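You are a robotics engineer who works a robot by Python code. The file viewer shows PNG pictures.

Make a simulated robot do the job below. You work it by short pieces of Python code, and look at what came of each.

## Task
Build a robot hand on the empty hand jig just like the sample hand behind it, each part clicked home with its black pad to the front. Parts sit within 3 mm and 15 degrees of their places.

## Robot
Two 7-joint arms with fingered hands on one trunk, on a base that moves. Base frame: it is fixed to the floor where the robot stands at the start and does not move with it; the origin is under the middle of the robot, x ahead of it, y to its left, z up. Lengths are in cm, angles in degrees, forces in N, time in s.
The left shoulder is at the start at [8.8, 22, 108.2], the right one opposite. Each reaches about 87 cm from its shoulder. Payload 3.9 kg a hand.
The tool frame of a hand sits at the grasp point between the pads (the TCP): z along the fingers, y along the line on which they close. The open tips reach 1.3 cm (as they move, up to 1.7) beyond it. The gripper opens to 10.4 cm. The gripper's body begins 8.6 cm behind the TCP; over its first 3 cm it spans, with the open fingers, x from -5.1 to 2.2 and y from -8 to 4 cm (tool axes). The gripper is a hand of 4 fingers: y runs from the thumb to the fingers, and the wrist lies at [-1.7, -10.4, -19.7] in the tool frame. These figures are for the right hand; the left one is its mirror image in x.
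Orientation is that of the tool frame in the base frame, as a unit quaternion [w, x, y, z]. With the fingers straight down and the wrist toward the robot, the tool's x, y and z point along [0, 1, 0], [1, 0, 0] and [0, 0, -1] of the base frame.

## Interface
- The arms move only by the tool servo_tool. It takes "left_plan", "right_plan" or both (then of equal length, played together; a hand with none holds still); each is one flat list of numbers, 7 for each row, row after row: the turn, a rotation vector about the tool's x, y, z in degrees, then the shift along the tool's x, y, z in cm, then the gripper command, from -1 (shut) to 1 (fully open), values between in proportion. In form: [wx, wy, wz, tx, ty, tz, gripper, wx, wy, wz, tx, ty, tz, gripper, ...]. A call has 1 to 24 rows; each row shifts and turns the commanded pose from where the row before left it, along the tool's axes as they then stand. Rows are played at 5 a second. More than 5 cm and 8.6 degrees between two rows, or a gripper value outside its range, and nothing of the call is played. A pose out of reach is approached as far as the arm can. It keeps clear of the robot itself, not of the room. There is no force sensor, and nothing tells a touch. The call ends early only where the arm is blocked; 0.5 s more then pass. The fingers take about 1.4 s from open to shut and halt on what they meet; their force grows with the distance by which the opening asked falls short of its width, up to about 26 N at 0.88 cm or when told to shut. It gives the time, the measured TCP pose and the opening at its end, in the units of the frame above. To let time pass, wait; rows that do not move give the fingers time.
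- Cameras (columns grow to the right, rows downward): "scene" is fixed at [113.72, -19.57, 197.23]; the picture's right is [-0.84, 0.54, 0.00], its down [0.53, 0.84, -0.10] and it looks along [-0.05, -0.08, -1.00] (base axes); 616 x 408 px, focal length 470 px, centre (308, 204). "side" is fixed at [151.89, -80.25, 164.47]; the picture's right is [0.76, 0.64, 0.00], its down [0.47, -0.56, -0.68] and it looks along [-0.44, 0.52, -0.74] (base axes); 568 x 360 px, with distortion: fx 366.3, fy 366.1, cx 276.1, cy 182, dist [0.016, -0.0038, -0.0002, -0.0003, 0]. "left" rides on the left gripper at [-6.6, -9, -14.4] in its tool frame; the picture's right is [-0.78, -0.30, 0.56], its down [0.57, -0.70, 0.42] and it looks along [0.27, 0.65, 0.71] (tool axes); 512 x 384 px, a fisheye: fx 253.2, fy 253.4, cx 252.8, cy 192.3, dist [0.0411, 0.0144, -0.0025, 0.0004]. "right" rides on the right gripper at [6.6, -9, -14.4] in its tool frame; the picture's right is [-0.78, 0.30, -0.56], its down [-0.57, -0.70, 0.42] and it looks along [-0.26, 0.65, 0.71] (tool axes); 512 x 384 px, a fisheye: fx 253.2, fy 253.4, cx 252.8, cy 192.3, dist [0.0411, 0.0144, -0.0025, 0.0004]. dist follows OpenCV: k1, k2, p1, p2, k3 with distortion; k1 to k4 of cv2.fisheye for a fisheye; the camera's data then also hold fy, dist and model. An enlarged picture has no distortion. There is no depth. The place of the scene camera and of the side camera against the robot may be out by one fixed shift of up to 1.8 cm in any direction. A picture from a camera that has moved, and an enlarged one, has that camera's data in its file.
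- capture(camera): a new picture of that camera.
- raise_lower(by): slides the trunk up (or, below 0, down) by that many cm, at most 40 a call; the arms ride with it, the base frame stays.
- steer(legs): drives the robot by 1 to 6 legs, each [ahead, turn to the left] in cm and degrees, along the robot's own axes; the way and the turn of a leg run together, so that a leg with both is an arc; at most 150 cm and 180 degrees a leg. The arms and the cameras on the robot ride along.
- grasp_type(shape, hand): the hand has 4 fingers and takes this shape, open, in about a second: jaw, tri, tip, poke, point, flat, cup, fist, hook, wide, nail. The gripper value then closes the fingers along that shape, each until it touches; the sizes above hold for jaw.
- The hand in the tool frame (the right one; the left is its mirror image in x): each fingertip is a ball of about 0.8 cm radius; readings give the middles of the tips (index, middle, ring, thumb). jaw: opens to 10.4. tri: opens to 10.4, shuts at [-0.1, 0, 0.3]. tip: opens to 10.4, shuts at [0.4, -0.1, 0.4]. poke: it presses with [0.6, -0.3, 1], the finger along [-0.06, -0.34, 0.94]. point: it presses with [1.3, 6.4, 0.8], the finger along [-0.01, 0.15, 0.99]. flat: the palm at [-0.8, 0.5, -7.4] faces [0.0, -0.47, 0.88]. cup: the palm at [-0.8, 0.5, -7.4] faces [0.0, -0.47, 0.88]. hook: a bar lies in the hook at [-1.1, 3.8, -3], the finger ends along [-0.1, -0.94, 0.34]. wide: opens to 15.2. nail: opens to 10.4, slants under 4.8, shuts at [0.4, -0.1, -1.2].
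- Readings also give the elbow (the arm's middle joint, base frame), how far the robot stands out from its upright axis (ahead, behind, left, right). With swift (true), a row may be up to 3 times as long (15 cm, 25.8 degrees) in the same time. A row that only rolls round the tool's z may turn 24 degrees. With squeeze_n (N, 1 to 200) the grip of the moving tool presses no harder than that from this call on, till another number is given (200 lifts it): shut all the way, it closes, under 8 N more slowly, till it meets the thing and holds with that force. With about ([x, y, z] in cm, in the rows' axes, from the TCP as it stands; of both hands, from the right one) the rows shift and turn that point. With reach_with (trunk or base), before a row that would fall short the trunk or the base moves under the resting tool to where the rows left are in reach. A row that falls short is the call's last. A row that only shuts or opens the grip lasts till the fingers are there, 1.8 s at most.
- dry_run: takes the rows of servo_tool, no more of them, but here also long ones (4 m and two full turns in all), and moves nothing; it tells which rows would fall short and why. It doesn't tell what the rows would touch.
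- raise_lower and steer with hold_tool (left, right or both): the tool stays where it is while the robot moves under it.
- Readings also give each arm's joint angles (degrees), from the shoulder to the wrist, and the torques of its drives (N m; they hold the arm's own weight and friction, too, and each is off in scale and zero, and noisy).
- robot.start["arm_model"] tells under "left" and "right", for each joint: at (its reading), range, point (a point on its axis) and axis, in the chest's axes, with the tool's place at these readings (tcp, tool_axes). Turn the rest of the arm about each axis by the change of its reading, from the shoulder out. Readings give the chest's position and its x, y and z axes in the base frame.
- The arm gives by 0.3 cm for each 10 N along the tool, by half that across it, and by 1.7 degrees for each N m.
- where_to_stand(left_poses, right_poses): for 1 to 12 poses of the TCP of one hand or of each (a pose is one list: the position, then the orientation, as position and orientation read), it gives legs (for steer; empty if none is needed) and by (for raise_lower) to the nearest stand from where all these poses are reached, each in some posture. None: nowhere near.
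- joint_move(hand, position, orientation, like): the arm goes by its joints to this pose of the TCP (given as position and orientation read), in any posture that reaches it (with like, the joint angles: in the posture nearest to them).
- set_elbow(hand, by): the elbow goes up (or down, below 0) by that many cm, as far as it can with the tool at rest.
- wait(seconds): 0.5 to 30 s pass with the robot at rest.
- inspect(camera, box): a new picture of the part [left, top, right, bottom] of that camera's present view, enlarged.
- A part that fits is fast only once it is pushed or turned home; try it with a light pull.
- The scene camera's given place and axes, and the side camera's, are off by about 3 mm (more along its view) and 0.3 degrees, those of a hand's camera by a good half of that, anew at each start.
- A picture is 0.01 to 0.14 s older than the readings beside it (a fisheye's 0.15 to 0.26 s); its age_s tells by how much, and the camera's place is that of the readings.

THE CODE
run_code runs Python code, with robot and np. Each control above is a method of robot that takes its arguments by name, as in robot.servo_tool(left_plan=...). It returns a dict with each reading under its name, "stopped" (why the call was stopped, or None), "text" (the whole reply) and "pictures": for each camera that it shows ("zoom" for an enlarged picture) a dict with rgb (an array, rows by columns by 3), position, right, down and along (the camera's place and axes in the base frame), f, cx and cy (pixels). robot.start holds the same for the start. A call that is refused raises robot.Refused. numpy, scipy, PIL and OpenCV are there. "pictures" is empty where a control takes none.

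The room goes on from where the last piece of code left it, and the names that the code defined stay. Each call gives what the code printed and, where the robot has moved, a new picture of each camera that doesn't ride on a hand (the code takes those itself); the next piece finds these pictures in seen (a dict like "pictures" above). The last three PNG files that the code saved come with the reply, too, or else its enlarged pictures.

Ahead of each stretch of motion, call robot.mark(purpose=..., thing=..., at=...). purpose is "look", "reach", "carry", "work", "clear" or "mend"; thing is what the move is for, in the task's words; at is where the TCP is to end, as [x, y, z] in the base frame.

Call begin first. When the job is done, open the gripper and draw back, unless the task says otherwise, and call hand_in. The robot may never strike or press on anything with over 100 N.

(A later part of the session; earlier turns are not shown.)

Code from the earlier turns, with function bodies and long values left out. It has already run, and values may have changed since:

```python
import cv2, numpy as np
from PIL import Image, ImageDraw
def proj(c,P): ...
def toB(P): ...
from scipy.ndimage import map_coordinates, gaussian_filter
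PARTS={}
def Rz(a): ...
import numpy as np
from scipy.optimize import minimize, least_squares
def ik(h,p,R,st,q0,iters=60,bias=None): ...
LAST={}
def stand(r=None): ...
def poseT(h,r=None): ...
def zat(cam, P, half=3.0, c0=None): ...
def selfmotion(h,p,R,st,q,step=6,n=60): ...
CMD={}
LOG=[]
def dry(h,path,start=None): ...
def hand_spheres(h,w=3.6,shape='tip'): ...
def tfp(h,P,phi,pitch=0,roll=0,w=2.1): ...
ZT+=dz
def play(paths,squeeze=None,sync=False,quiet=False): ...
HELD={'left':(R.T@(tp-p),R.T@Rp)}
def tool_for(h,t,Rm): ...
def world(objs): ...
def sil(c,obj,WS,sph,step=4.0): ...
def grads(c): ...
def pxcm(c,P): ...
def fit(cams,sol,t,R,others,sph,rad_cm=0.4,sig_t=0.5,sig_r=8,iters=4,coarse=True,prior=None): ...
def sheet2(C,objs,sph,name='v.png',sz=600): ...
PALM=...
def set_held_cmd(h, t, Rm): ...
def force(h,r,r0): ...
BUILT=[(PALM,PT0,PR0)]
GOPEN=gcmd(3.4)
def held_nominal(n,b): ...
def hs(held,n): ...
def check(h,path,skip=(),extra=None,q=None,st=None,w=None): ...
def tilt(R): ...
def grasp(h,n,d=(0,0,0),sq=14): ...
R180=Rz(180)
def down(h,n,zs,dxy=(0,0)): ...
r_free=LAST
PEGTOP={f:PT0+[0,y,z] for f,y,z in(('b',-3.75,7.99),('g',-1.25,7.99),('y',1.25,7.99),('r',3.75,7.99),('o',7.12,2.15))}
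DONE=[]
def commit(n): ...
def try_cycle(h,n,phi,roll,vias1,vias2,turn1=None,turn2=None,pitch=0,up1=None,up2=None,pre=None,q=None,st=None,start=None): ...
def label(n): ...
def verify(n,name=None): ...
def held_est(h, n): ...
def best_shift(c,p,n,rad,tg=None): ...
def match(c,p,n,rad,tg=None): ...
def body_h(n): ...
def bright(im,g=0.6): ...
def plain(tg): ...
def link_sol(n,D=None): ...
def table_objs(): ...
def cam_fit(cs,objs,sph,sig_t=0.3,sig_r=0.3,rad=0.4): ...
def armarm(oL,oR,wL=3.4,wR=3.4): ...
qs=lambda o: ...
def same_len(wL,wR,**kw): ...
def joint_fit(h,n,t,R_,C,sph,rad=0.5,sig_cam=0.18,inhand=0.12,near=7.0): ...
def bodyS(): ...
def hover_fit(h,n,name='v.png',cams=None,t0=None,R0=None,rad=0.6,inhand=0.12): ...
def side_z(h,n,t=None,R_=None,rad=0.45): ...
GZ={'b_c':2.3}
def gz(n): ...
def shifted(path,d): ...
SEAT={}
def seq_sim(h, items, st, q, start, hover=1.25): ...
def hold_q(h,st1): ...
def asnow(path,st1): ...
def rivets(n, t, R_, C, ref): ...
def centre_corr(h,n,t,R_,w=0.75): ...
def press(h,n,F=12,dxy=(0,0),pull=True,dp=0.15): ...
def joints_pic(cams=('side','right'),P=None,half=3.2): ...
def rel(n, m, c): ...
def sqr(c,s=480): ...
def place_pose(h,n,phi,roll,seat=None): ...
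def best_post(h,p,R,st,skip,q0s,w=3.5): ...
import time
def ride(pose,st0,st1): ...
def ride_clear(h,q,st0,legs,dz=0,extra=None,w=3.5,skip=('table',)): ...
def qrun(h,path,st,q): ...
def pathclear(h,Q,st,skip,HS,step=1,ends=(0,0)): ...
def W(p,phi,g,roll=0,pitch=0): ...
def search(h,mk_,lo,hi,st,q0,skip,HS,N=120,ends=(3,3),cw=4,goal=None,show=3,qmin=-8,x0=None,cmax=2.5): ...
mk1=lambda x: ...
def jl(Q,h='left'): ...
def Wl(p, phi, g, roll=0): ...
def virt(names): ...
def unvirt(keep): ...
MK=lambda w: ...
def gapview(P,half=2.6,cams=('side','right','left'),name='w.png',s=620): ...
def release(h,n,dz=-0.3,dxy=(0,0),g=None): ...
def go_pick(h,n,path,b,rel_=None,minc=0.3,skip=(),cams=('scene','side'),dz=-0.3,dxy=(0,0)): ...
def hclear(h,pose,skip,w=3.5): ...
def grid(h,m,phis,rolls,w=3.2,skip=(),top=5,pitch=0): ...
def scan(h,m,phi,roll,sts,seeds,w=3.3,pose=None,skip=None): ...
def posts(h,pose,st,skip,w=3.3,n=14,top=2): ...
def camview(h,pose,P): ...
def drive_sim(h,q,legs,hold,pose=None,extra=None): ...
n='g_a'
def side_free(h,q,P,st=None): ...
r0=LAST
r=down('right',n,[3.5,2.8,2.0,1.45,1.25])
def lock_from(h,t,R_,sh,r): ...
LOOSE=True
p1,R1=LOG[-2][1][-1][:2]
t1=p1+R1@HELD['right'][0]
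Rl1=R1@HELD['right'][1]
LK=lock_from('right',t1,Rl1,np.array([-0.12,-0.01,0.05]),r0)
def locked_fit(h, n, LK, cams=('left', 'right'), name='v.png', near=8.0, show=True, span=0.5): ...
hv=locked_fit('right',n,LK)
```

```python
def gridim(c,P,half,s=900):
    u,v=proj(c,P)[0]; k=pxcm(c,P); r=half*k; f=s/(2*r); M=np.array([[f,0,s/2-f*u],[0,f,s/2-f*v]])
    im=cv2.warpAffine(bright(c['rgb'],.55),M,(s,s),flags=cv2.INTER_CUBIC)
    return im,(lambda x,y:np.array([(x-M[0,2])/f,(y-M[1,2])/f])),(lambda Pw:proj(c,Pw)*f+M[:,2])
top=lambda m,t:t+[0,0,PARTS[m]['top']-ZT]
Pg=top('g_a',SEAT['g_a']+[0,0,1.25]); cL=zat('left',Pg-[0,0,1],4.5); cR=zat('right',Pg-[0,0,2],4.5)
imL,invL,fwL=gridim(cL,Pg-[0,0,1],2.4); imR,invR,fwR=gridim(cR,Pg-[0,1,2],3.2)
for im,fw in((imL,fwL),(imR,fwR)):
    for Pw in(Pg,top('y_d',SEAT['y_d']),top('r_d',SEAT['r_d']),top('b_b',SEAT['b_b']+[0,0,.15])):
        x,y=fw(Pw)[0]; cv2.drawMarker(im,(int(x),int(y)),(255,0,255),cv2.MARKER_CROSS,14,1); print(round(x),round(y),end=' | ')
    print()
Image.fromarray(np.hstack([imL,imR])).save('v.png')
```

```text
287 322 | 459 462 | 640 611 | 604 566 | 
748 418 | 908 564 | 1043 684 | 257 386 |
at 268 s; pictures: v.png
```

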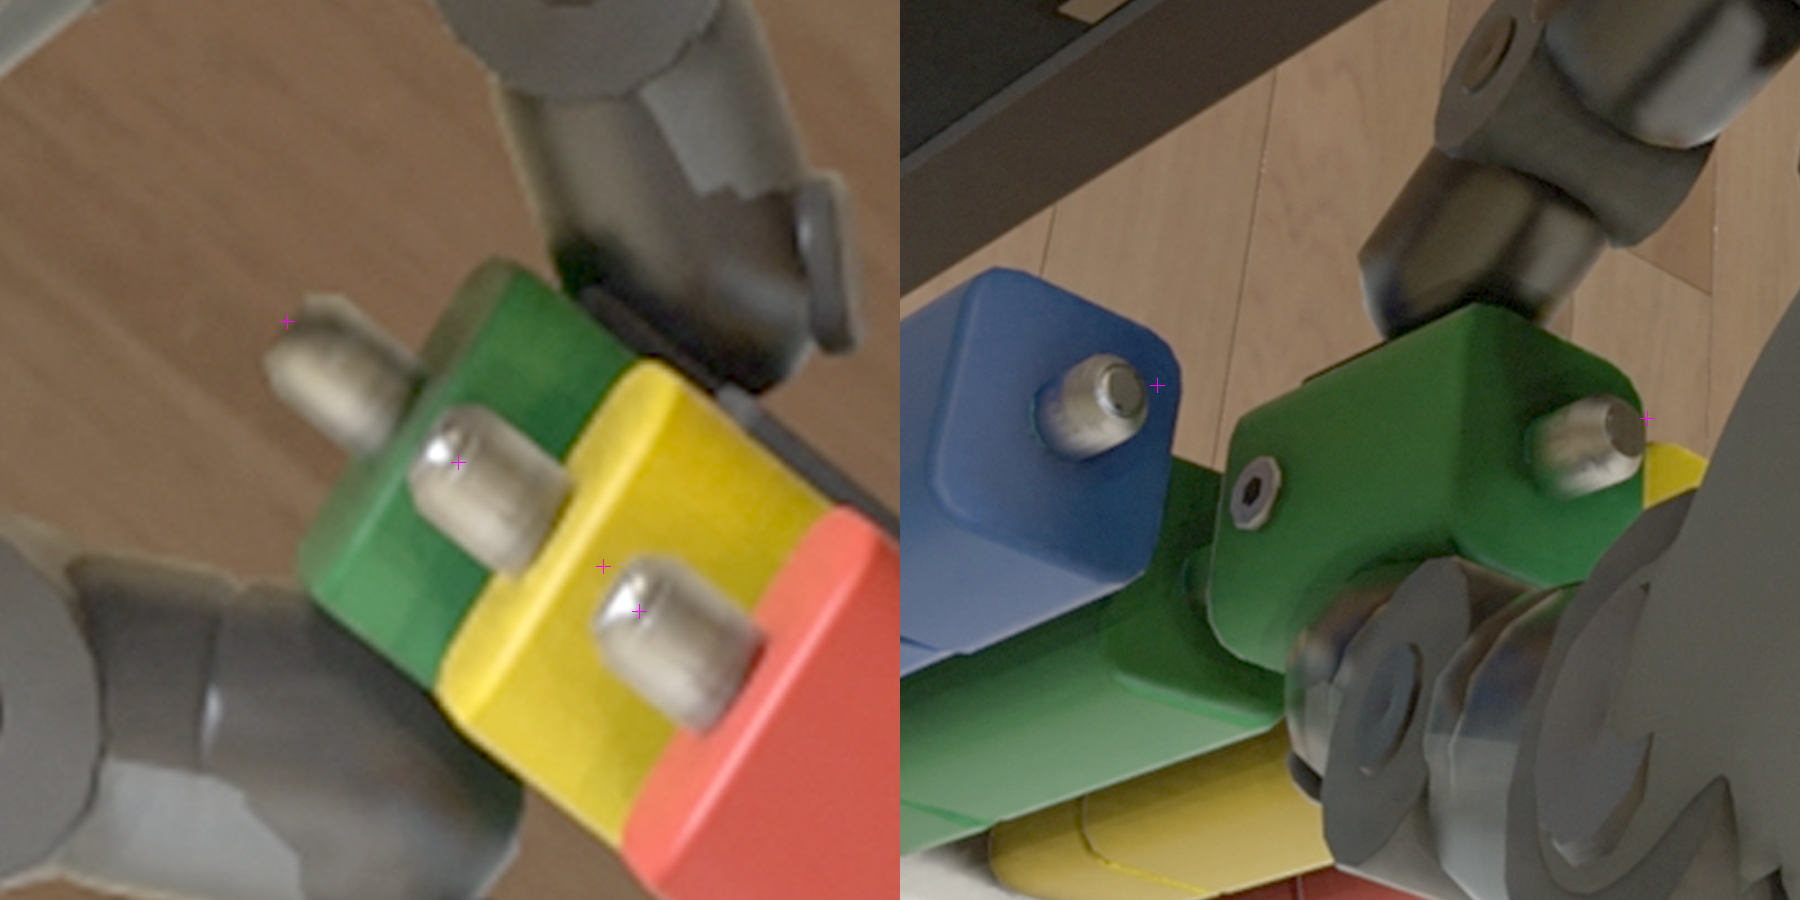

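```python
J=lambda fw,P:np.array([(fw(P+e*.01)[0]-fw(P)[0])/.01 for e in np.eye(3)]).T
JL,JR=J(fwL,Pg),J(fwR,Pg); print(JL.round(),JR.round())
for dzb in(0,-0.05,0.05):
    x=np.linalg.lstsq(np.vstack([JL/187,JR/140]),np.r_[(np.array([26,32])+JL@[0,0,.06])/187,(np.array([12,7])+JR@[0,0,dzb])/140],rcond=None); print(x[0].round(2),np.sqrt(x[1]).round(2))
```

```text
[[-103.   13. -164.]
 [ 168.   12. -130.]] [[ -6. 104. 103.]
 [133.  51. -42.]]
[ 0.    0.18 -0.09] [0.07]
[ 0.02  0.15 -0.1 ] [0.05]
[-0.01  0.21 -0.08] [0.09]
at 268 s; pictures: none, as the robot has not moved
```

```python
def insert2(h,n,hv,F=12.5,dxy=(0,0),dp=0.14,cams=('right','left'),half=3.0):
    global r_free
    f=n[0]; set_held_cmd(h,*hv); r_free=LAST; z0=(hv[0]-PEGTOP[f])[2]
    robot.mark(purpose='work',thing=label(n),at=list(toB(tool_for(h,PEGTOP[f],R180)[0])))
    zs=[z for z in (1.3,1.0,0.8,0.6,0.4,0.2) if z<z0-0.05]
    r=down(h,n,zs,dxy); fz=force(h,r,r_free); print('on peg: force',fz,'lag',(poseT(h)[0]-CMD[h][0]).round(2))
    if fz[2]<-4.5: print('RESISTS'); return False
    return press2(h,n,F,dxy,dp,cams,half)
def press2(h,n,F=12.5,dxy=(0,0),dp=0.14,cams=('right','left'),half=3.0):
    f=n[0]; zp=-F/17.0; P=PEGTOP[f]+[0,0,0.3]
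    r=down(h,n,list(np.linspace(0.0,zp,max(3,int(-zp/0.3)+2))),dxy); fz=force(h,r,r_free); print('pressed: force',fz,'lag',(poseT(h)[0]-CMD[h][0]).round(2),'tips',r[h+'_fingertips'][0],r[h+'_fingertips'][3])
    A=[sqr(zat(k,P,half),470) for k in cams]
    if fz[2]>-8: Image.fromarray(np.hstack(A)).save('w.png'); print('TOO LIGHT'); return False
    zn=zp+(0.6*(-fz[2]/17.0)+0.4*(-zp))
    r=down(h,n,[(zp+zn)/2,zn,zn+dp],dxy); fz2=force(h,r,r_free); print('pulled at %.2f: force'%(zn+dp),fz2,'lag',(poseT(h)[0]-CMD[h][0]).round(2))
    B_=[sqr(zat(k,P,half),470) for k in cams]
    Image.fromarray(np.hstack([im for pr in zip(A,B_) for im in pr])).save('w.png'); return fz2
ok=insert2('right',n,(SEAT[n]+[0.02,0.15,1.14],R180))
```

```text
on peg: force [-0.2 -0.6  0.5] lag [-0.08 -0.1   0.1 ]
pressed: force [  0.4  -1.  -10.7] lag [-0.1   0.05  0.56] tips [0.85, 1.4, 0.28] [-0.12, -1.6, 0.22]
pulled at 0.08: force [ 0.3 -0.5  0.5] lag [-0.14 -0.11  0.26]
at 272 s; pictures: scene, side, w.png
```

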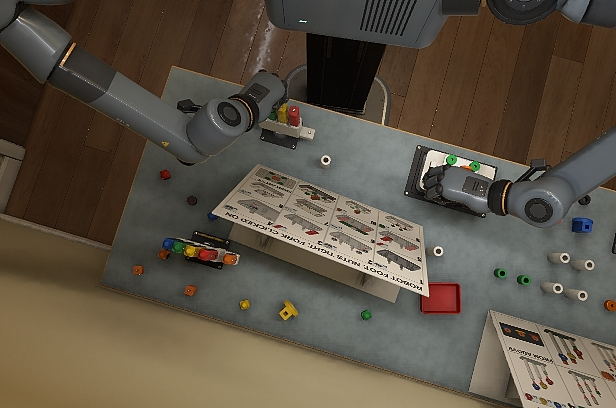

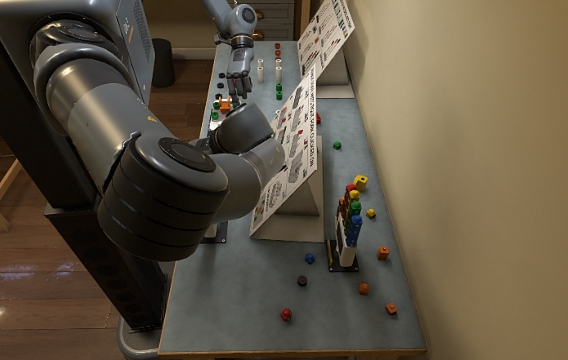

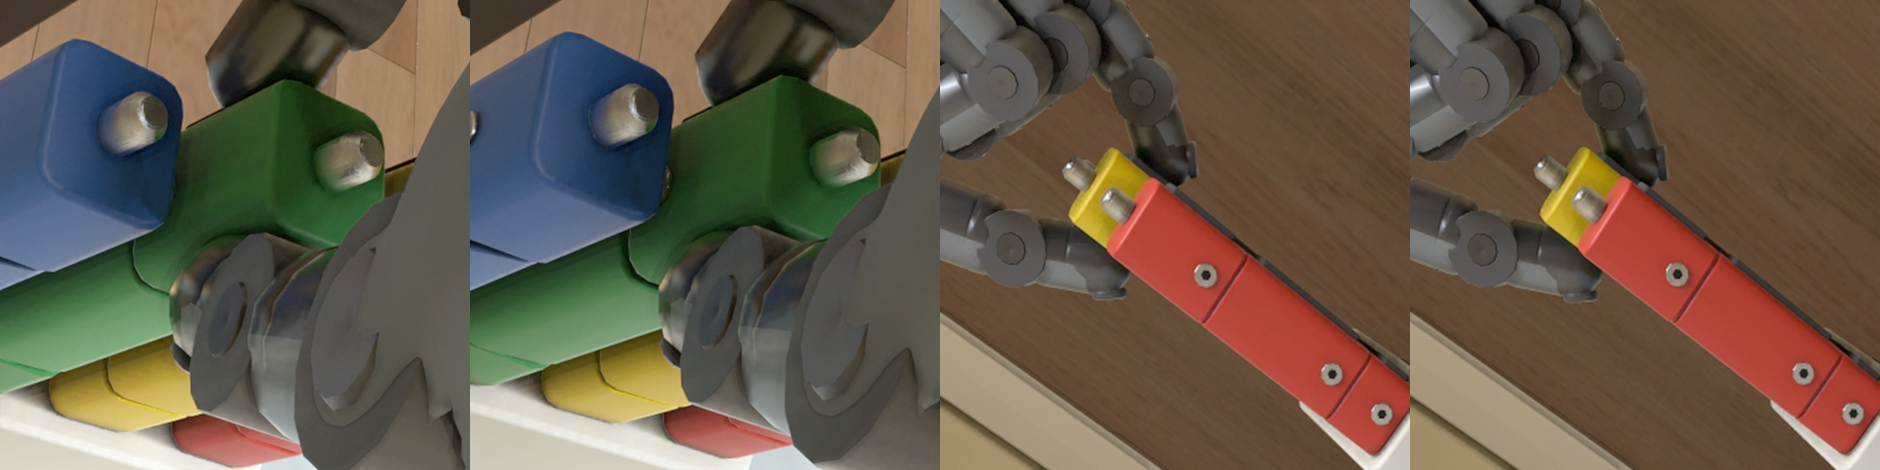

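```python
cR=zat('right',SEAT[n]+[1,0,0],2.2); Image.fromarray(sqr(cR,800)).save('v.png')
```

```text
at 272 s; pictures: v.png
```

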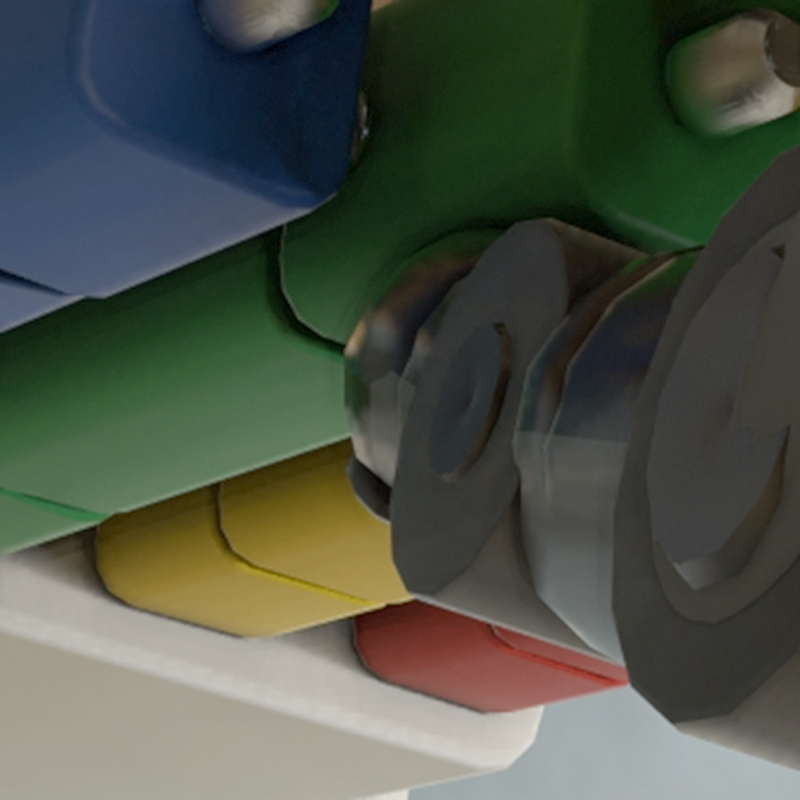

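```python
ok=press2('right',n,F=18,dp=0.2,cams=('right',),half=2.4)
```

```text
pressed: force [ -0.5   1.5 -16.8] lag [-0.13 -0.02  0.62] tips [0.85, 1.4, 0.28] [0.03, -1.61, 0.21]
pulled at 0.16: force [ 0.2 -0.3  0.4] lag [ 0.   -0.03  0.19]
at 274 s; pictures: scene, side, w.png
```

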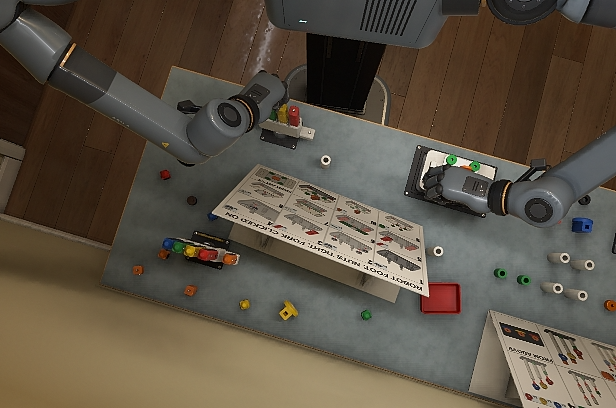

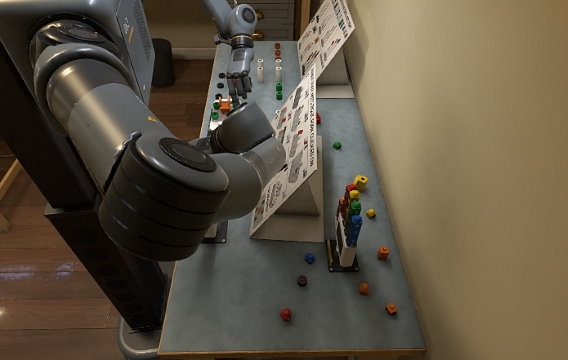

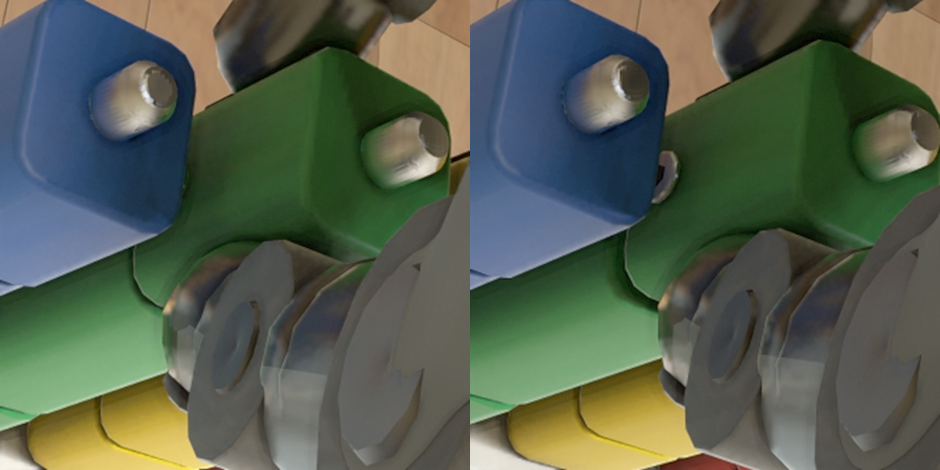

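```python
sph=bodyS(); cR=zat('right',SEAT[n]+[0,0,-0.5],5.0); grads(cR)
iB=DONE.index('g_c')+1; others=[B for i,B in enumerate(BUILT) if i!=iB]
tg,Rg,info=fit([cR],link_sol('g_c'),SEAT['g_c'],R180,others+[(link_sol(n),SEAT[n]+[0,0,.3],R180)],sph,rad_cm=0.35); print('g_c',(tg-SEAT['g_c']).round(2),tilt(Rg),info)
for t0_ in(0.2,0.4):
    t,R_,info=fit([cR],link_sol(n),SEAT[n]+[0,0,t0_]+(tg-SEAT['g_c']),R180,BUILT,sph,rad_cm=0.3); print('g_a',(t-SEAT[n]).round(2),tilt(R_),info)
print('cmd link pose',tilt(CMD['right'][1]@HELD['right'][1]),'reading',tilt(poseT('right')[1]@HELD['right'][1]),LAST['right_fingertips'])
cL=zat('left',SEAT[n]+[0,0,1.5],3.5); cS=zat('scene',SEAT[n],4)
cR['rgb']=bright(cR['rgb'],.6); c2=dict(cR); sheet2({'r':cR},[[(link_sol(n),t,R_)]],sph,'v.png',sz=900)
Image.fromarray(np.hstack([sqr(cR,640),sqr(cL,640),sqr(cS,640)])).save('w.png')
```

```text
g_c [ 0.1  -0.27 -0.05] [ -0.4   0.5 177.3] [(('right', 43, 0.84), 0.05)]
g_a [ 0.09 -0.23  0.34] [ -2.5   3.2 179.2] [(('right', 89, 0.73), 0.15)]
g_a [ 0.1  -0.23  0.34] [ -2.5   3.2 179.1] [(('right', 89, 0.73), 0.14)]
cmd link pose [ -0.  -0. 180.] reading [ -0.   -0.3 180. ] [[0.85, 1.4, 0.28], [-1.13, -0.17, -5.72], [-3.03, -0.41, -6.45], [0.03, -1.61, 0.21]]
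at 274 s; pictures: v.png, w.png
```

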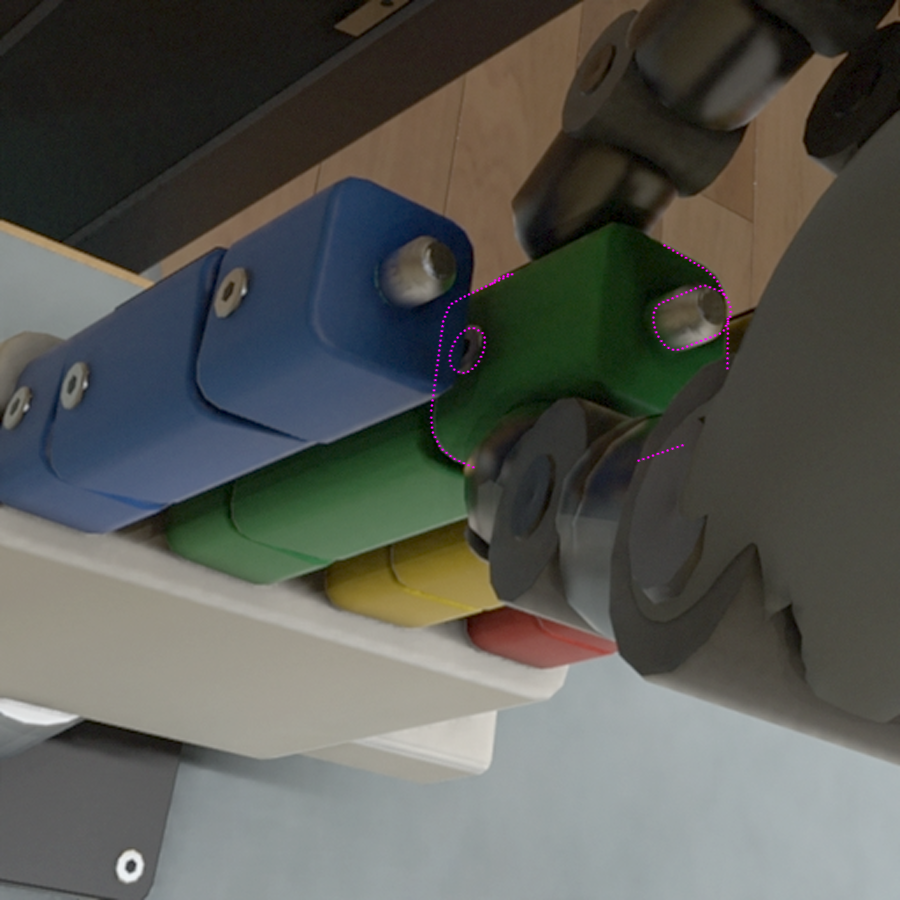

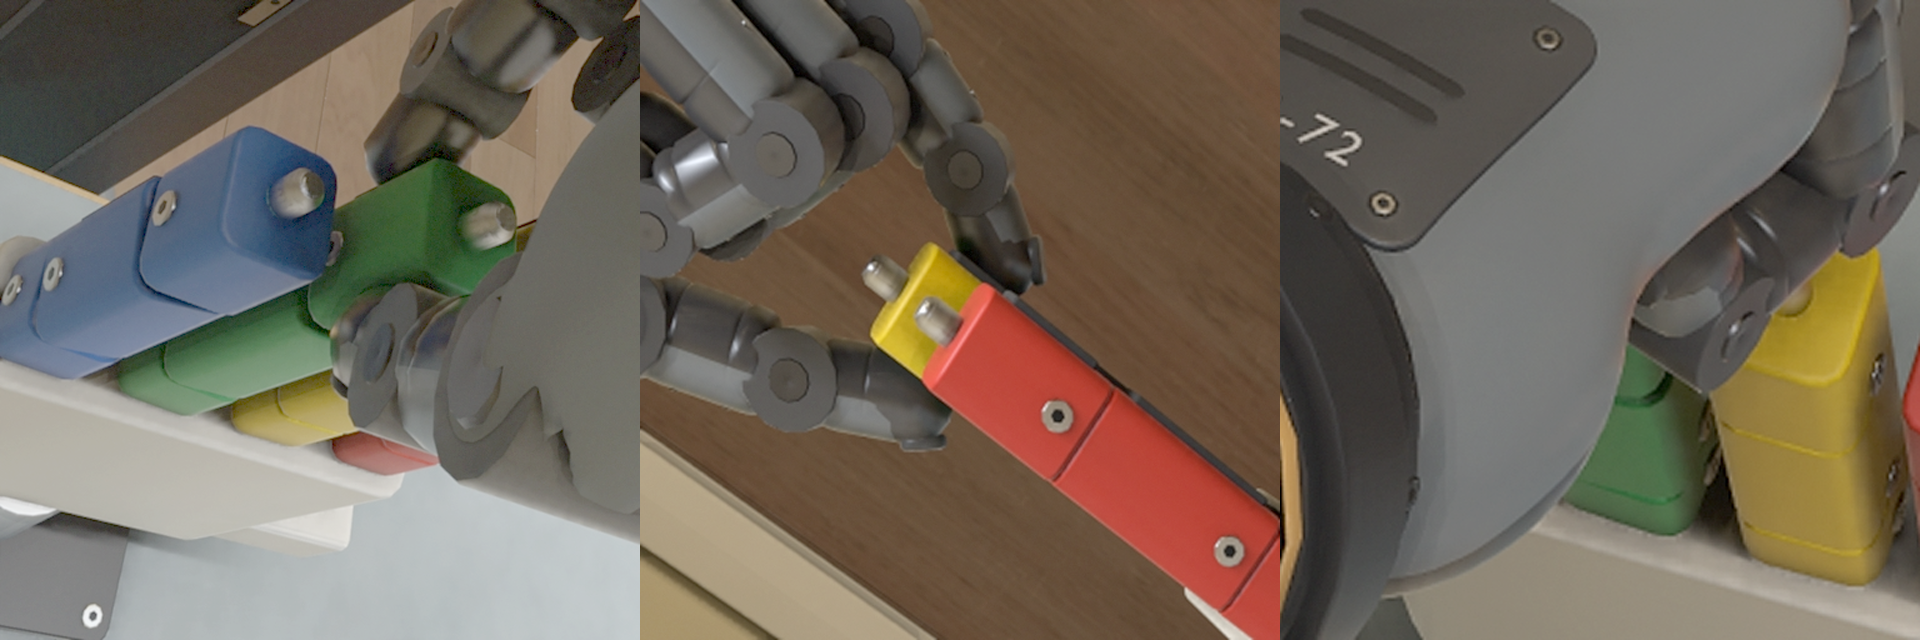

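```python
robot.mark(purpose='mend',thing=label(n),at=list(toB(tool_for('right',PEGTOP['g'],R180)[0])))
def snap(P,cams=('right','scene'),half=2.2,s=420): return np.vstack([sqr(zat(k,P,half),s) for k in cams])
ims=[]
for zs in([-0.2,-0.5,-0.75,-0.95],[-0.65,-0.35],[-0.12]):
    r=down('right',n,zs); print(zs[-1],force('right',r,r_free),(poseT('right')[0]-CMD['right'][0]).round(2)); ims.append(snap(SEAT[n]+[1,0,0]))
Image.fromarray(np.hstack(ims)).save('w.png')
```

```text
-0.95 [ -1.2   2.3 -17.3] [-0.03  0.06  0.66]
-0.35 [-0.6  1.3 -3.8] [-0.06  0.    0.13]
-0.12 [ 0.3 -0.7  5.3] [-0.02 -0.09 -0.04]
at 276 s; pictures: scene, side, w.png
```

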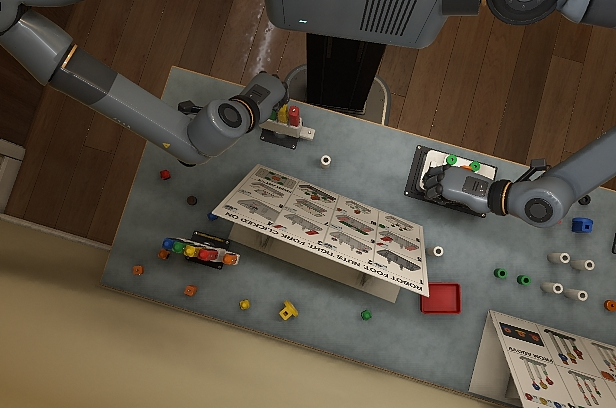

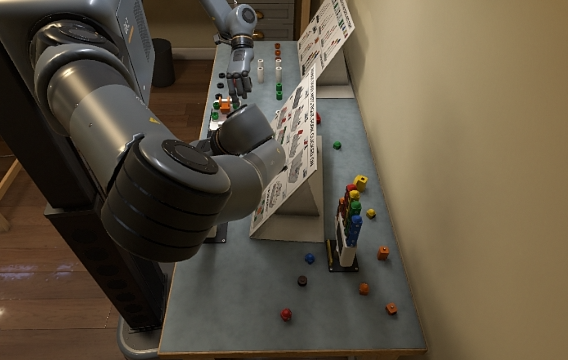

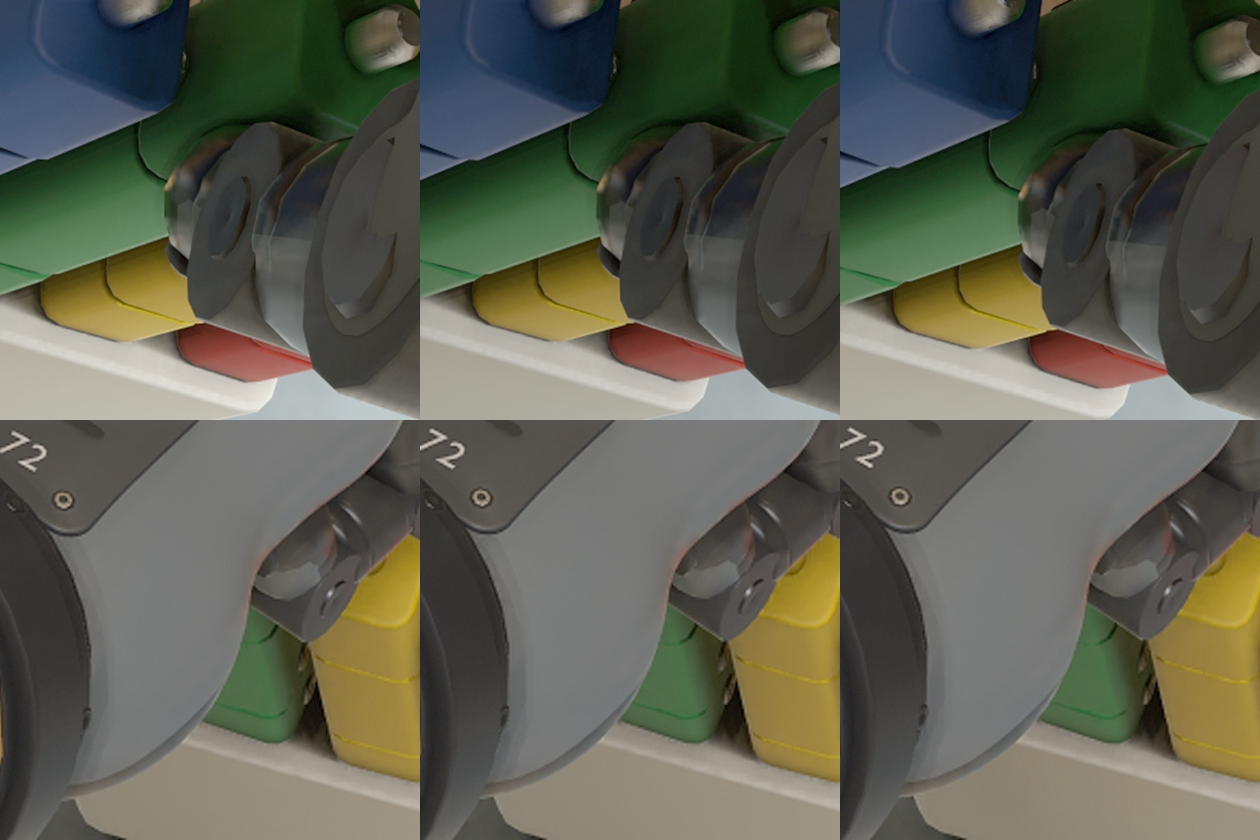

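```python
commit('g_a')
def press2(h,n,F=14,dxy=(0,0),cams=('right','scene'),half=2.4,want=2.0,off=(1,0,0),zp=None):
    f=n[0]; zp=-F/19.0 if zp is None else zp; P=PEGTOP[f]+off
    r=down(h,n,list(np.linspace(0.0,zp,max(3,int(-zp/0.3)+2))),dxy); fz=force(h,r,r_free); print('pressed at %.2f: force'%zp,fz,'lag',(poseT(h)[0]-CMD[h][0]).round(2),'tips',r[h+'_fingertips'][0],r[h+'_fingertips'][3])
    if -fz[2]<F-3:
        zp-=min(0.35,(F+fz[2])/22); r=down(h,n,[zp],dxy); fz=force(h,r,r_free); print('pressed at %.2f: force'%zp,fz)
    ims=[snap(P,cams,half)]
    if fz[2]>-9: Image.fromarray(np.hstack(ims)).save('w.png'); print('TOO LIGHT'); return False
    z=zp+(-fz[2]-2.5)/26; r=down(h,n,[(zp+z)/2,z],dxy); f1=force(h,r,r_free); print('eased at %.2f: force'%z,f1)
    for k in range(3):
        if f1[2]>want-0.9: break
        z+=np.clip((want-f1[2])/32,0.06,0.2); r=down(h,n,[z],dxy); f1=force(h,r,r_free); print('pulled at %.2f: force'%z,f1)
    ims.append(snap(P,cams,half)); Image.fromarray(np.hstack(ims)).save('w.png'); return f1
def insert2(h,n,hv,F=14,dxy=(0,0),**kw):
    global r_free
    f=n[0]; set_held_cmd(h,*hv); r_free=LAST; z0=(hv[0]-PEGTOP[f])[2]
    robot.mark(purpose='work',thing=label(n),at=list(toB(tool_for(h,PEGTOP[f],R180)[0])))
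    zs=[z for z in (1.3,1.0,0.8,0.6,0.4,0.25) if z<z0-0.05]
    r=down(h,n,zs,dxy); fz=force(h,r,r_free); print('on peg: force',fz,'lag',(poseT(h)[0]-CMD[h][0]).round(2))
    if fz[2]<-4.5: print('RESISTS'); return False
    return press2(h,n,F,dxy,**kw)
n='r_a'; print(gz(n),body_h(n))
for phi,roll in((34,0),(40,-8)):
    for v1 in([[6,-12,108],[14,-20,99]],[[10,-10,108],[18,-22,100]]):
        path,b=try_cycle('right',n,phi,roll,v1,[[16,-20,101],[6,-6,111],[1,2,111]],up1=[0,0,4.5],up2=[0,0,6],pre=[0,0,5])
```

```text
0.92 1.7197700692126814
r_a phi 34 roll 0
   25 rows FAIL [(0.53, 'Bg', 26), (1.26, 'Bb', 50), (1.36, 'By', 26), (3.45, 'Br', 37)] body 6.0 q [  55.   93. -115.  117.  149.   22.  -58.] el [  0. -38. 139.] maxdq 132.0 margin 2
   25 rows FAIL [(4.75, 'brown', 23), (5.47, 'Bg', 26), (5.77, 'By', 26), (6.6, 'Bb', 26)] body 7.9 q [ -48.  130.   45.  141.  159.  -59. -122.] el [  0. -32. 151.] maxdq 131.0 margin 2
r_a phi 34 roll 0
   25 rows FAIL [(0.53, 'Bg', 26), (1.27, 'Bb', 50), (1.36, 'By', 26), (3.44, 'Br', 37)] body 6.3 q [  69.   88. -132.  117.  142.   27.  -47.] el [  3. -37. 140.] maxdq 67.0 margin 3
   25 rows FAIL [(2.27, 'By', 71), (3.27, 'Bg', 71), (3.69, 'Br', 71), (4.75, 'brown', 23)] body 7.2 q [ -64.  142.   61.  141.  149.  -53. -108.] el [  5. -28. 150.] maxdq 135.0 margin 2
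r_a phi 40 roll -8
   24 rows FAIL [(0.53, 'Bg', 26), (1.27, 'Bb', 50), (1.36, 'By', 26), (3.46, 'Br', 37)] body 6.0 q [ 40.  94. -98. 119. 153.  24. -75.] el [ -2. -39. 138.] maxdq 82.0 margin 2
   25 rows FAIL [(4.48, 'brown', 23), (4.56, 'Bg', 26), (4.87, 'By', 26), (5.89, 'Bb', 26)] body 7.2 q [ -54.  128.   48.  142.  156.  -59. -131.] el [  0. -33. 150.] maxdq 107.0 margin 2
r_a phi 40 roll -8
   24 rows ok [(0.53, 'Bg', 26), (1.27, 'Bb', 50), (1.36, 'By', 26), (3.45, 'Br', 37)] body 6.3 q [  70.   87. -134.  119.  143.   33.  -57.] el [  3. -36. 139.] maxdq 130.0 margin 2
   25 rows FAIL [(4.48, 'brown', 23), (4.56, 'Bg', 26), (4.88, 'By', 26), (5.9, 'Bb', 26)] body 7.2 q [ -54.  128.   48.  142.  156.  -59. -131.] el [  0. -33. 150.] maxdq 117.0 margin 2
at 276 s; pictures: none, as the robot has not moved
```

```python
qR=np.array(LAST['right_joint angles']); st=stand()
for phi,roll in((34,0),(42,0),(42,12),(42,24),(42,-12),(42,-24)):
    b,pl=place_pose('right',n,phi,roll); f=lambda L:[(float(a),q,mg) for a,c,q,mg in L]
    q,ok=ik('right',*b,st,[30,90,-90,100,-20,30,60]); F=selfmotion('right',*b,st,q)
    print(phi,roll,hclear('right',b,(n,'table'))[0],[x.round().astype(int).tolist() for x in F[::8]])
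    q,ok=ik('right',pl[0]+[0,0,3],pl[1],st,qR); print('     place',ok,q.round())
```

```text
34 0 (4.27, 'brown', 6) [[-10, -19, 39, 116, 26, -77, -61], [-28, 6, 16, 117, 37, -61, -39], [-35, 35, 0, 117, 41, -40, -14], [-35, 60, -14, 115, 30, -22, 18], [-31, 72, -26, 111, 5, -12, 53], [-27, 78, -33, 105, -25, -7, 88], [-22, 82, -36, 101, -56, -3, 124], [-22, 82, -31, 99, -88, 3, 157], [-34, 57, -4, 98, -102, 23, 147], [-32, 26, 16, 99, -117, 46, 132], [-22, -2, 37, 102, -132, 66, 114]]
     place True [ 79.  68. -99. 132. -61.  63.  83.]
42 0 (3.96, 'brown', 6) [[-4, -19, 45, 114, 26, -84, -70], [-23, 3, 21, 115, 41, -69, -50], [-33, 32, 4, 116, 51, -47, -29], [-34, 61, -12, 115, 48, -24, -4], [-29, 75, -27, 112, 25, -10, 29], [-26, 79, -33, 106, -6, -3, 64], [-25, 78, -32, 100, -39, 3, 97], [-29, 70, -18, 96, -72, 14, 124], [-33, 46, 3, 96, -98, 35, 128], [-28, 17, 23, 97, -118, 58, 117], [-15, -8, 46, 100, -137, 76, 101]]
     place True [ 80.  64. -98. 130. -61.  67.  79.]
42 12 (4.11, 'brown', 6) [[13, -17, 79, 98, -160, 98, 89], [-8, -4, 51, 93, -138, 87, 106], [-21, 19, 27, 90, -116, 70, 120], [-27, 44, 5, 88, -91, 48, 126], [-25, 67, -17, 89, -63, 28, 119], [-18, 80, -37, 94, -30, 16, 99], [-9, 87, -52, 101, 3, 10, 71], [-1, 90, -61, 108, 37, 6, 41], [11, 93, -71, 112, 71, 4, 11], [38, 94, -101, 113, 87, 9, -1], [68, 88, -136, 112, 93, 19, 0]]
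     place True [ 84.  54. -99. 125. -62.  73.  91.]
42 24 (4.26, 'brown', 6) [[67, 83, -143, 100, 60, 30, 41], [43, 89, -114, 98, 37, 25, 56], [19, 89, -84, 94, 14, 24, 74], [-2, 84, -57, 88, -12, 27, 93], [-15, 72, -32, 82, -41, 35, 112], [-21, 55, -7, 79, -72, 50, 124], [-19, 32, 17, 79, -100, 70, 126], [-9, 10, 42, 81, -127, 89, 118], [7, -5, 68, 86, -153, 102, 103]]
     place True [  86.   45. -101.  119.  -61.   79.  101.]
42 -12 (3.69, 'brown', 5) [[-16, -20, 33, 119, 28, -69, -74], [-32, 6, 12, 119, 35, -53, -50], [-38, 34, -3, 118, 32, -34, -21], [-38, 54, -15, 115, 13, -20, 14], [-35, 66, -23, 110, -13, -13, 50], [-30, 74, -29, 105, -41, -10, 87], [-17, 85, -44, 104, -64, -13, 121], [11, 92, -77, 104, -69, -21, 136], [42, 92, -113, 104, -70, -28, 143]]
     place True [ 75.  73. -98. 133. -59.  63.  64.]
42 -24 (3.41, 'brown', 5) [[-28, -19, 22, 121, 29, -53, -78], [-38, 7, 4, 120, 25, -36, -49], [-41, 28, -7, 117, 8, -24, -14], [-40, 44, -14, 112, -16, -18, 24], [-37, 58, -21, 108, -41, -17, 61], [-26, 76, -38, 107, -56, -25, 95], [0, 88, -70, 108, -58, -35, 112], [30, 90, -106, 108, -58, -42, 121], [60, 83, -140, 107, -55, -51, 130]]
     place True [ 69.  81. -98. 135. -54.  59.  46.]
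at 276 s; pictures: none, as the robot has not moved
```

```python
def Wp(h,P,phi,roll,g,pitch=0): a=tfp(h,P,phi,pitch,roll); return (a[0],a[1],g)
h='right'; phi,roll=38,25; b,pl=place_pose(h,n,phi,roll); a=CMD[h]
mk=lambda x:MK([(a[0],a[1],GOPEN),(a[0]+[0,0,4.3],a[1],GOPEN),Wp(h,x[:3],x[3],x[4],GOPEN),(b[0]+[0,0,5],b[1],GOPEN),(b[0],b[1],GOPEN)])
t0=time.time(); r1=search(h,mk,[5,-22,97,110,-5],[18,-4,109,175,25],st,qR,(n,'table'),hand_spheres(h,3.5),N=45,ends=(3,0)); print(time.time()-t0)
hd=held_nominal(n,b); HS=np.vstack([hand_spheres(h,2.1),hs(hd,n)])
mk2=lambda x,b=b,pj=pl[0]+[0,0,1.4],Rj=pl[1]:MK([(b[0],b[1],-1),(b[0]+[0,0,4],b[1],-1),Wp(h,x[:3],x[3],25,-1),(pj+[x[4],x[5],2.2],Rz(-x[6])@Rj,-1),(pj+[0,0,1.2],Rj,-1),(pj,Rj,-1)])
r2=search(h,mk2,[5,-22,95,90,1,-3,0],[18,-2,109,160,5,0,20],st,r1[5][-1],(n,'table'),HS,N=45,ends=(0,3)); print(time.time()-t0, side_free(h,r2[5][-1],SEAT[n]+[0,0,2]))
```

```text
sc 10.4 [14.0, -9.0, 109.0, 154.0, 10.0] dq 10 m 9 c 3.3 25 rows; end [  33.   90. -102.   99.   35.   22.   60.]
  sc 10.4 [13.0, -10.0, 106.0, 154.0, 0.0] dq 8 m 9 c 2.5 25 rows; end [  34.   90. -103.   99.   36.   22.   59.]
  sc 10.4 [9.0, -8.0, 108.0, 164.0, 6.0] dq 9 m 9 c 3.4 25 rows; end [  34.   90. -103.   99.   36.   22.   59.]
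8.223178386688232
  sc 18.8 [12.0, -8.0, 105.0, 136.0, 4.0, 0.0, 7.0] dq 11 m 26 c 2.6 24 rows; end [  90.   44. -108.  118.  -58.   72.  100.]
  sc 18.7 [10.0, -7.0, 105.0, 128.0, 4.0, 0.0, 6.0] dq 11 m 26 c 2.5 24 rows; end [  89.   44. -107.  118.  -58.   73.  101.]
  sc 18.6 [12.0, -11.0, 106.0, 128.0, 5.0, -0.0, 8.0] dq 11 m 26 c 2.5 24 rows; end [  89.   44. -106.  118.  -59.   74.  101.]
15.963449478149414 5.4
at 276 s; pictures: none, as the robot has not moved
```

```python
GZ['r_a']=1.0; b,pl=place_pose(h,n,phi,roll)
path=mk(np.array([13,-10,107,154,6.]))
res_=go_pick(h,n,path,b,rel_='g_a',dz=-0.25)
Cc=gapview(SEAT['g_a']+[0,0,0],4.2,('scene','side','left'),s=620)
```

```text
25 rows ok [(0.46, 'Bg', 26), (1.22, 'Bb', 26), (1.35, 'By', 26), (3.38, 'Br', 37)] body 6.7 q [  33.   90. -102.   99.   35.   22.   59.] el [ -2. -39. 135.] maxdq 9.0 margin 9
t=283.8 right p [ 18.25 -23.8   86.36] err (array([-0.18, -0.01,  0.06]), array([ 0.34, -0.  ,  0.08])) w 3.17 q [  34.   90. -103.   99.   36.   23.   59.] el [ -2. -39. 135.] st [-22.39   9.61   7.65 136.01] [(0.09, 'table', 26), (0.37, 'r_a', 26), (4.52, 'brown', 23)]
hand cam: link off map [ 0.04 -0.02] yaw 34.6/34.3 [(('right', 262, 0.65), 0.13)] tips in link frame [[2.41, 0.3, 1.0], [-2.56, 0.09, 1.06]]
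at 284 s; pictures: scene, side, v.png, w.png
```

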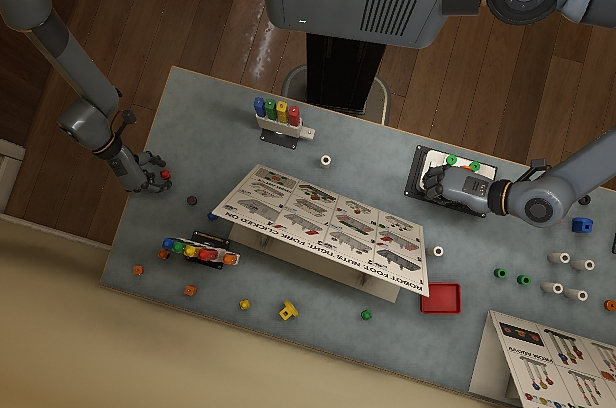

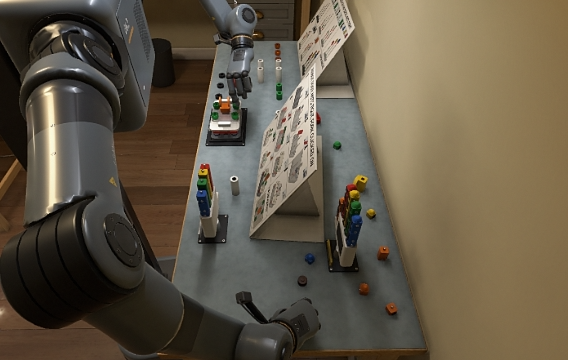

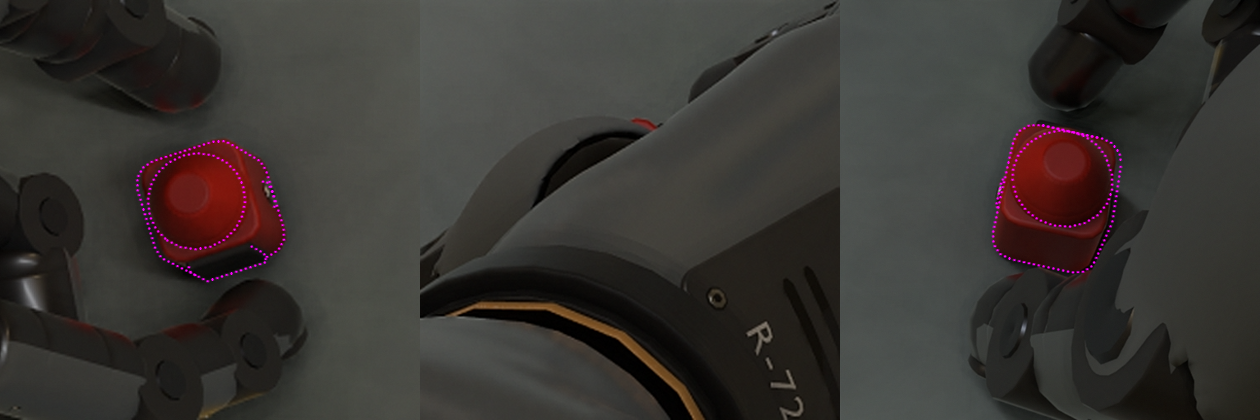

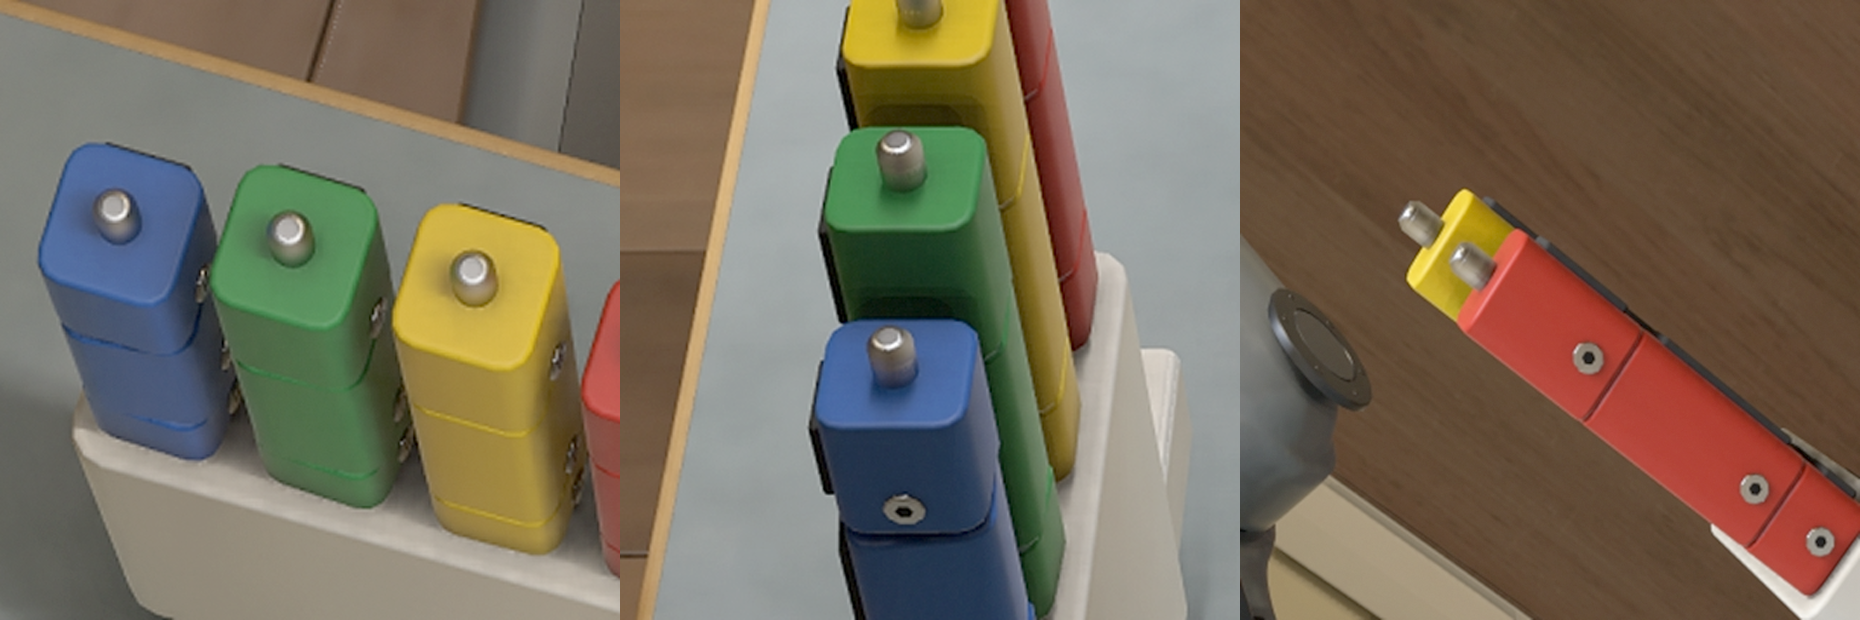

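```python
verify('g_a'); verify('y_d'); verify('b_b')
def carry_path(h,n,fn,hover=1.4,minc=0.2,skip=(),**kw):
    hd=HELD[h]; Rj=R180@hd[1].T; pj=PEGTOP[n[0]]+[0,0,hover]-Rj@hd[0]; p2=fn(CMD[h],pj,Rj)
    o2,s2=check(h,p2,skip=('table',)+skip,extra=hs(hd,n),w=2.1)
    if not(s2[0]=='ok' and s2[1][0][0]>minc and s2[8]<20 and dry(h,p2+[(pj-[0,0,hover+0.9],Rj,-1)],CMD[h])): print('NOT MOVED'); return None
    robot.mark(purpose='carry',thing=label(n),at=list(toB(pj)))
    r=play({h:p2}); print('tips',r[h+'_fingertips'][0],r[h+'_fingertips'][3]); return hover_fit(h,n,**kw)
d=centre_corr(h,n,*res_); print(d); grasp(h,n,d,14); HELD[h]=held_est(h,n)
hv=carry_path(h,n,lambda b,pj,Rj:mk2(np.array([12,-8,105.5,134,4,0,7.]),b,pj,Rj))
```

```text
verify g_a [0.06 0.03 0.02] [ -1.3  -0.1 178.6] [(('scene', 168, 0.77), 0.18), (('side', 147, 0.82), 0.17)]
verify y_d [ 0.06 -0.04  0.08] [ -1.2   1.4 177.1] [(('scene', 159, 0.64), 0.18), (('side', 132, 0.7), 0.15)]
verify b_b [0.08 0.09 0.1 ] [ -1.3  -1.  178.5] [(('scene', 150, 0.77), 0.24), (('side', 166, 0.89), 0.12)]
[0.17 0.   0.  ]
closed w 1.91 tips [[0.76, 1.57, 0.38], [-0.21, -1.47, 0.16]] link [ 18.2  -23.43  85.17] [-3.1  0.6 38.1] [(('right', 143, 0.74), 0.16)] tips in link frame [[1.81, 0.03, 0.98], [-1.38, -0.28, 1.06]]
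   24 rows ok [(0.65, 'Br', 71), (1.07, 'By', 71), (2.06, 'card', 34), (3.37, 'Bg', 71)] body 7.3 q [  92.   43. -109.  118.  -56.   72.  103.] el [ 18. -17. 141.] maxdq 11.0 margin 26
t=290.5 right p [ -0.36   4.36 107.35] err (array([-0.09,  0.03,  0.1 ]), array([ 0.12,  0.23, -0.15])) w 1.91 q [  91.   43. -109.  118.  -56.   72.  103.] el [ 18. -17. 141.] st [-22.39   9.61   7.65 135.99] [(1.46, 'Br', 50), (1.54, 'By', 50), (3.79, 'Bg', 50)]
tips [0.76, 1.57, 0.38] [-0.05, -1.56, 0.14]
link - seat [-0.31  0.03  1.61] by cmd [0.  0.  1.4] cam shift {'left': array([-0.15, -0.97, -0.03]), 'right': array([-0.06,  0.24,  0.02])} tilt x,y / yaw [  1.1   1.  177.5] 
   [('si-l', 120, 0.93, 0.16), ('sc-l', 64, 0.78, 0.19), ('le-l', 58, 0.93, 0.18), ('le-r', 322, 0.96, 0.09), ('ri-l', 114, 0.89, 0.2), ('ri-r', 314, 0.98, 0.2)] tips in link [[1.68, -0.12, 0.91], [-1.55, -0.41, 1.06]]
at 291 s; pictures: scene, side, v.png
```

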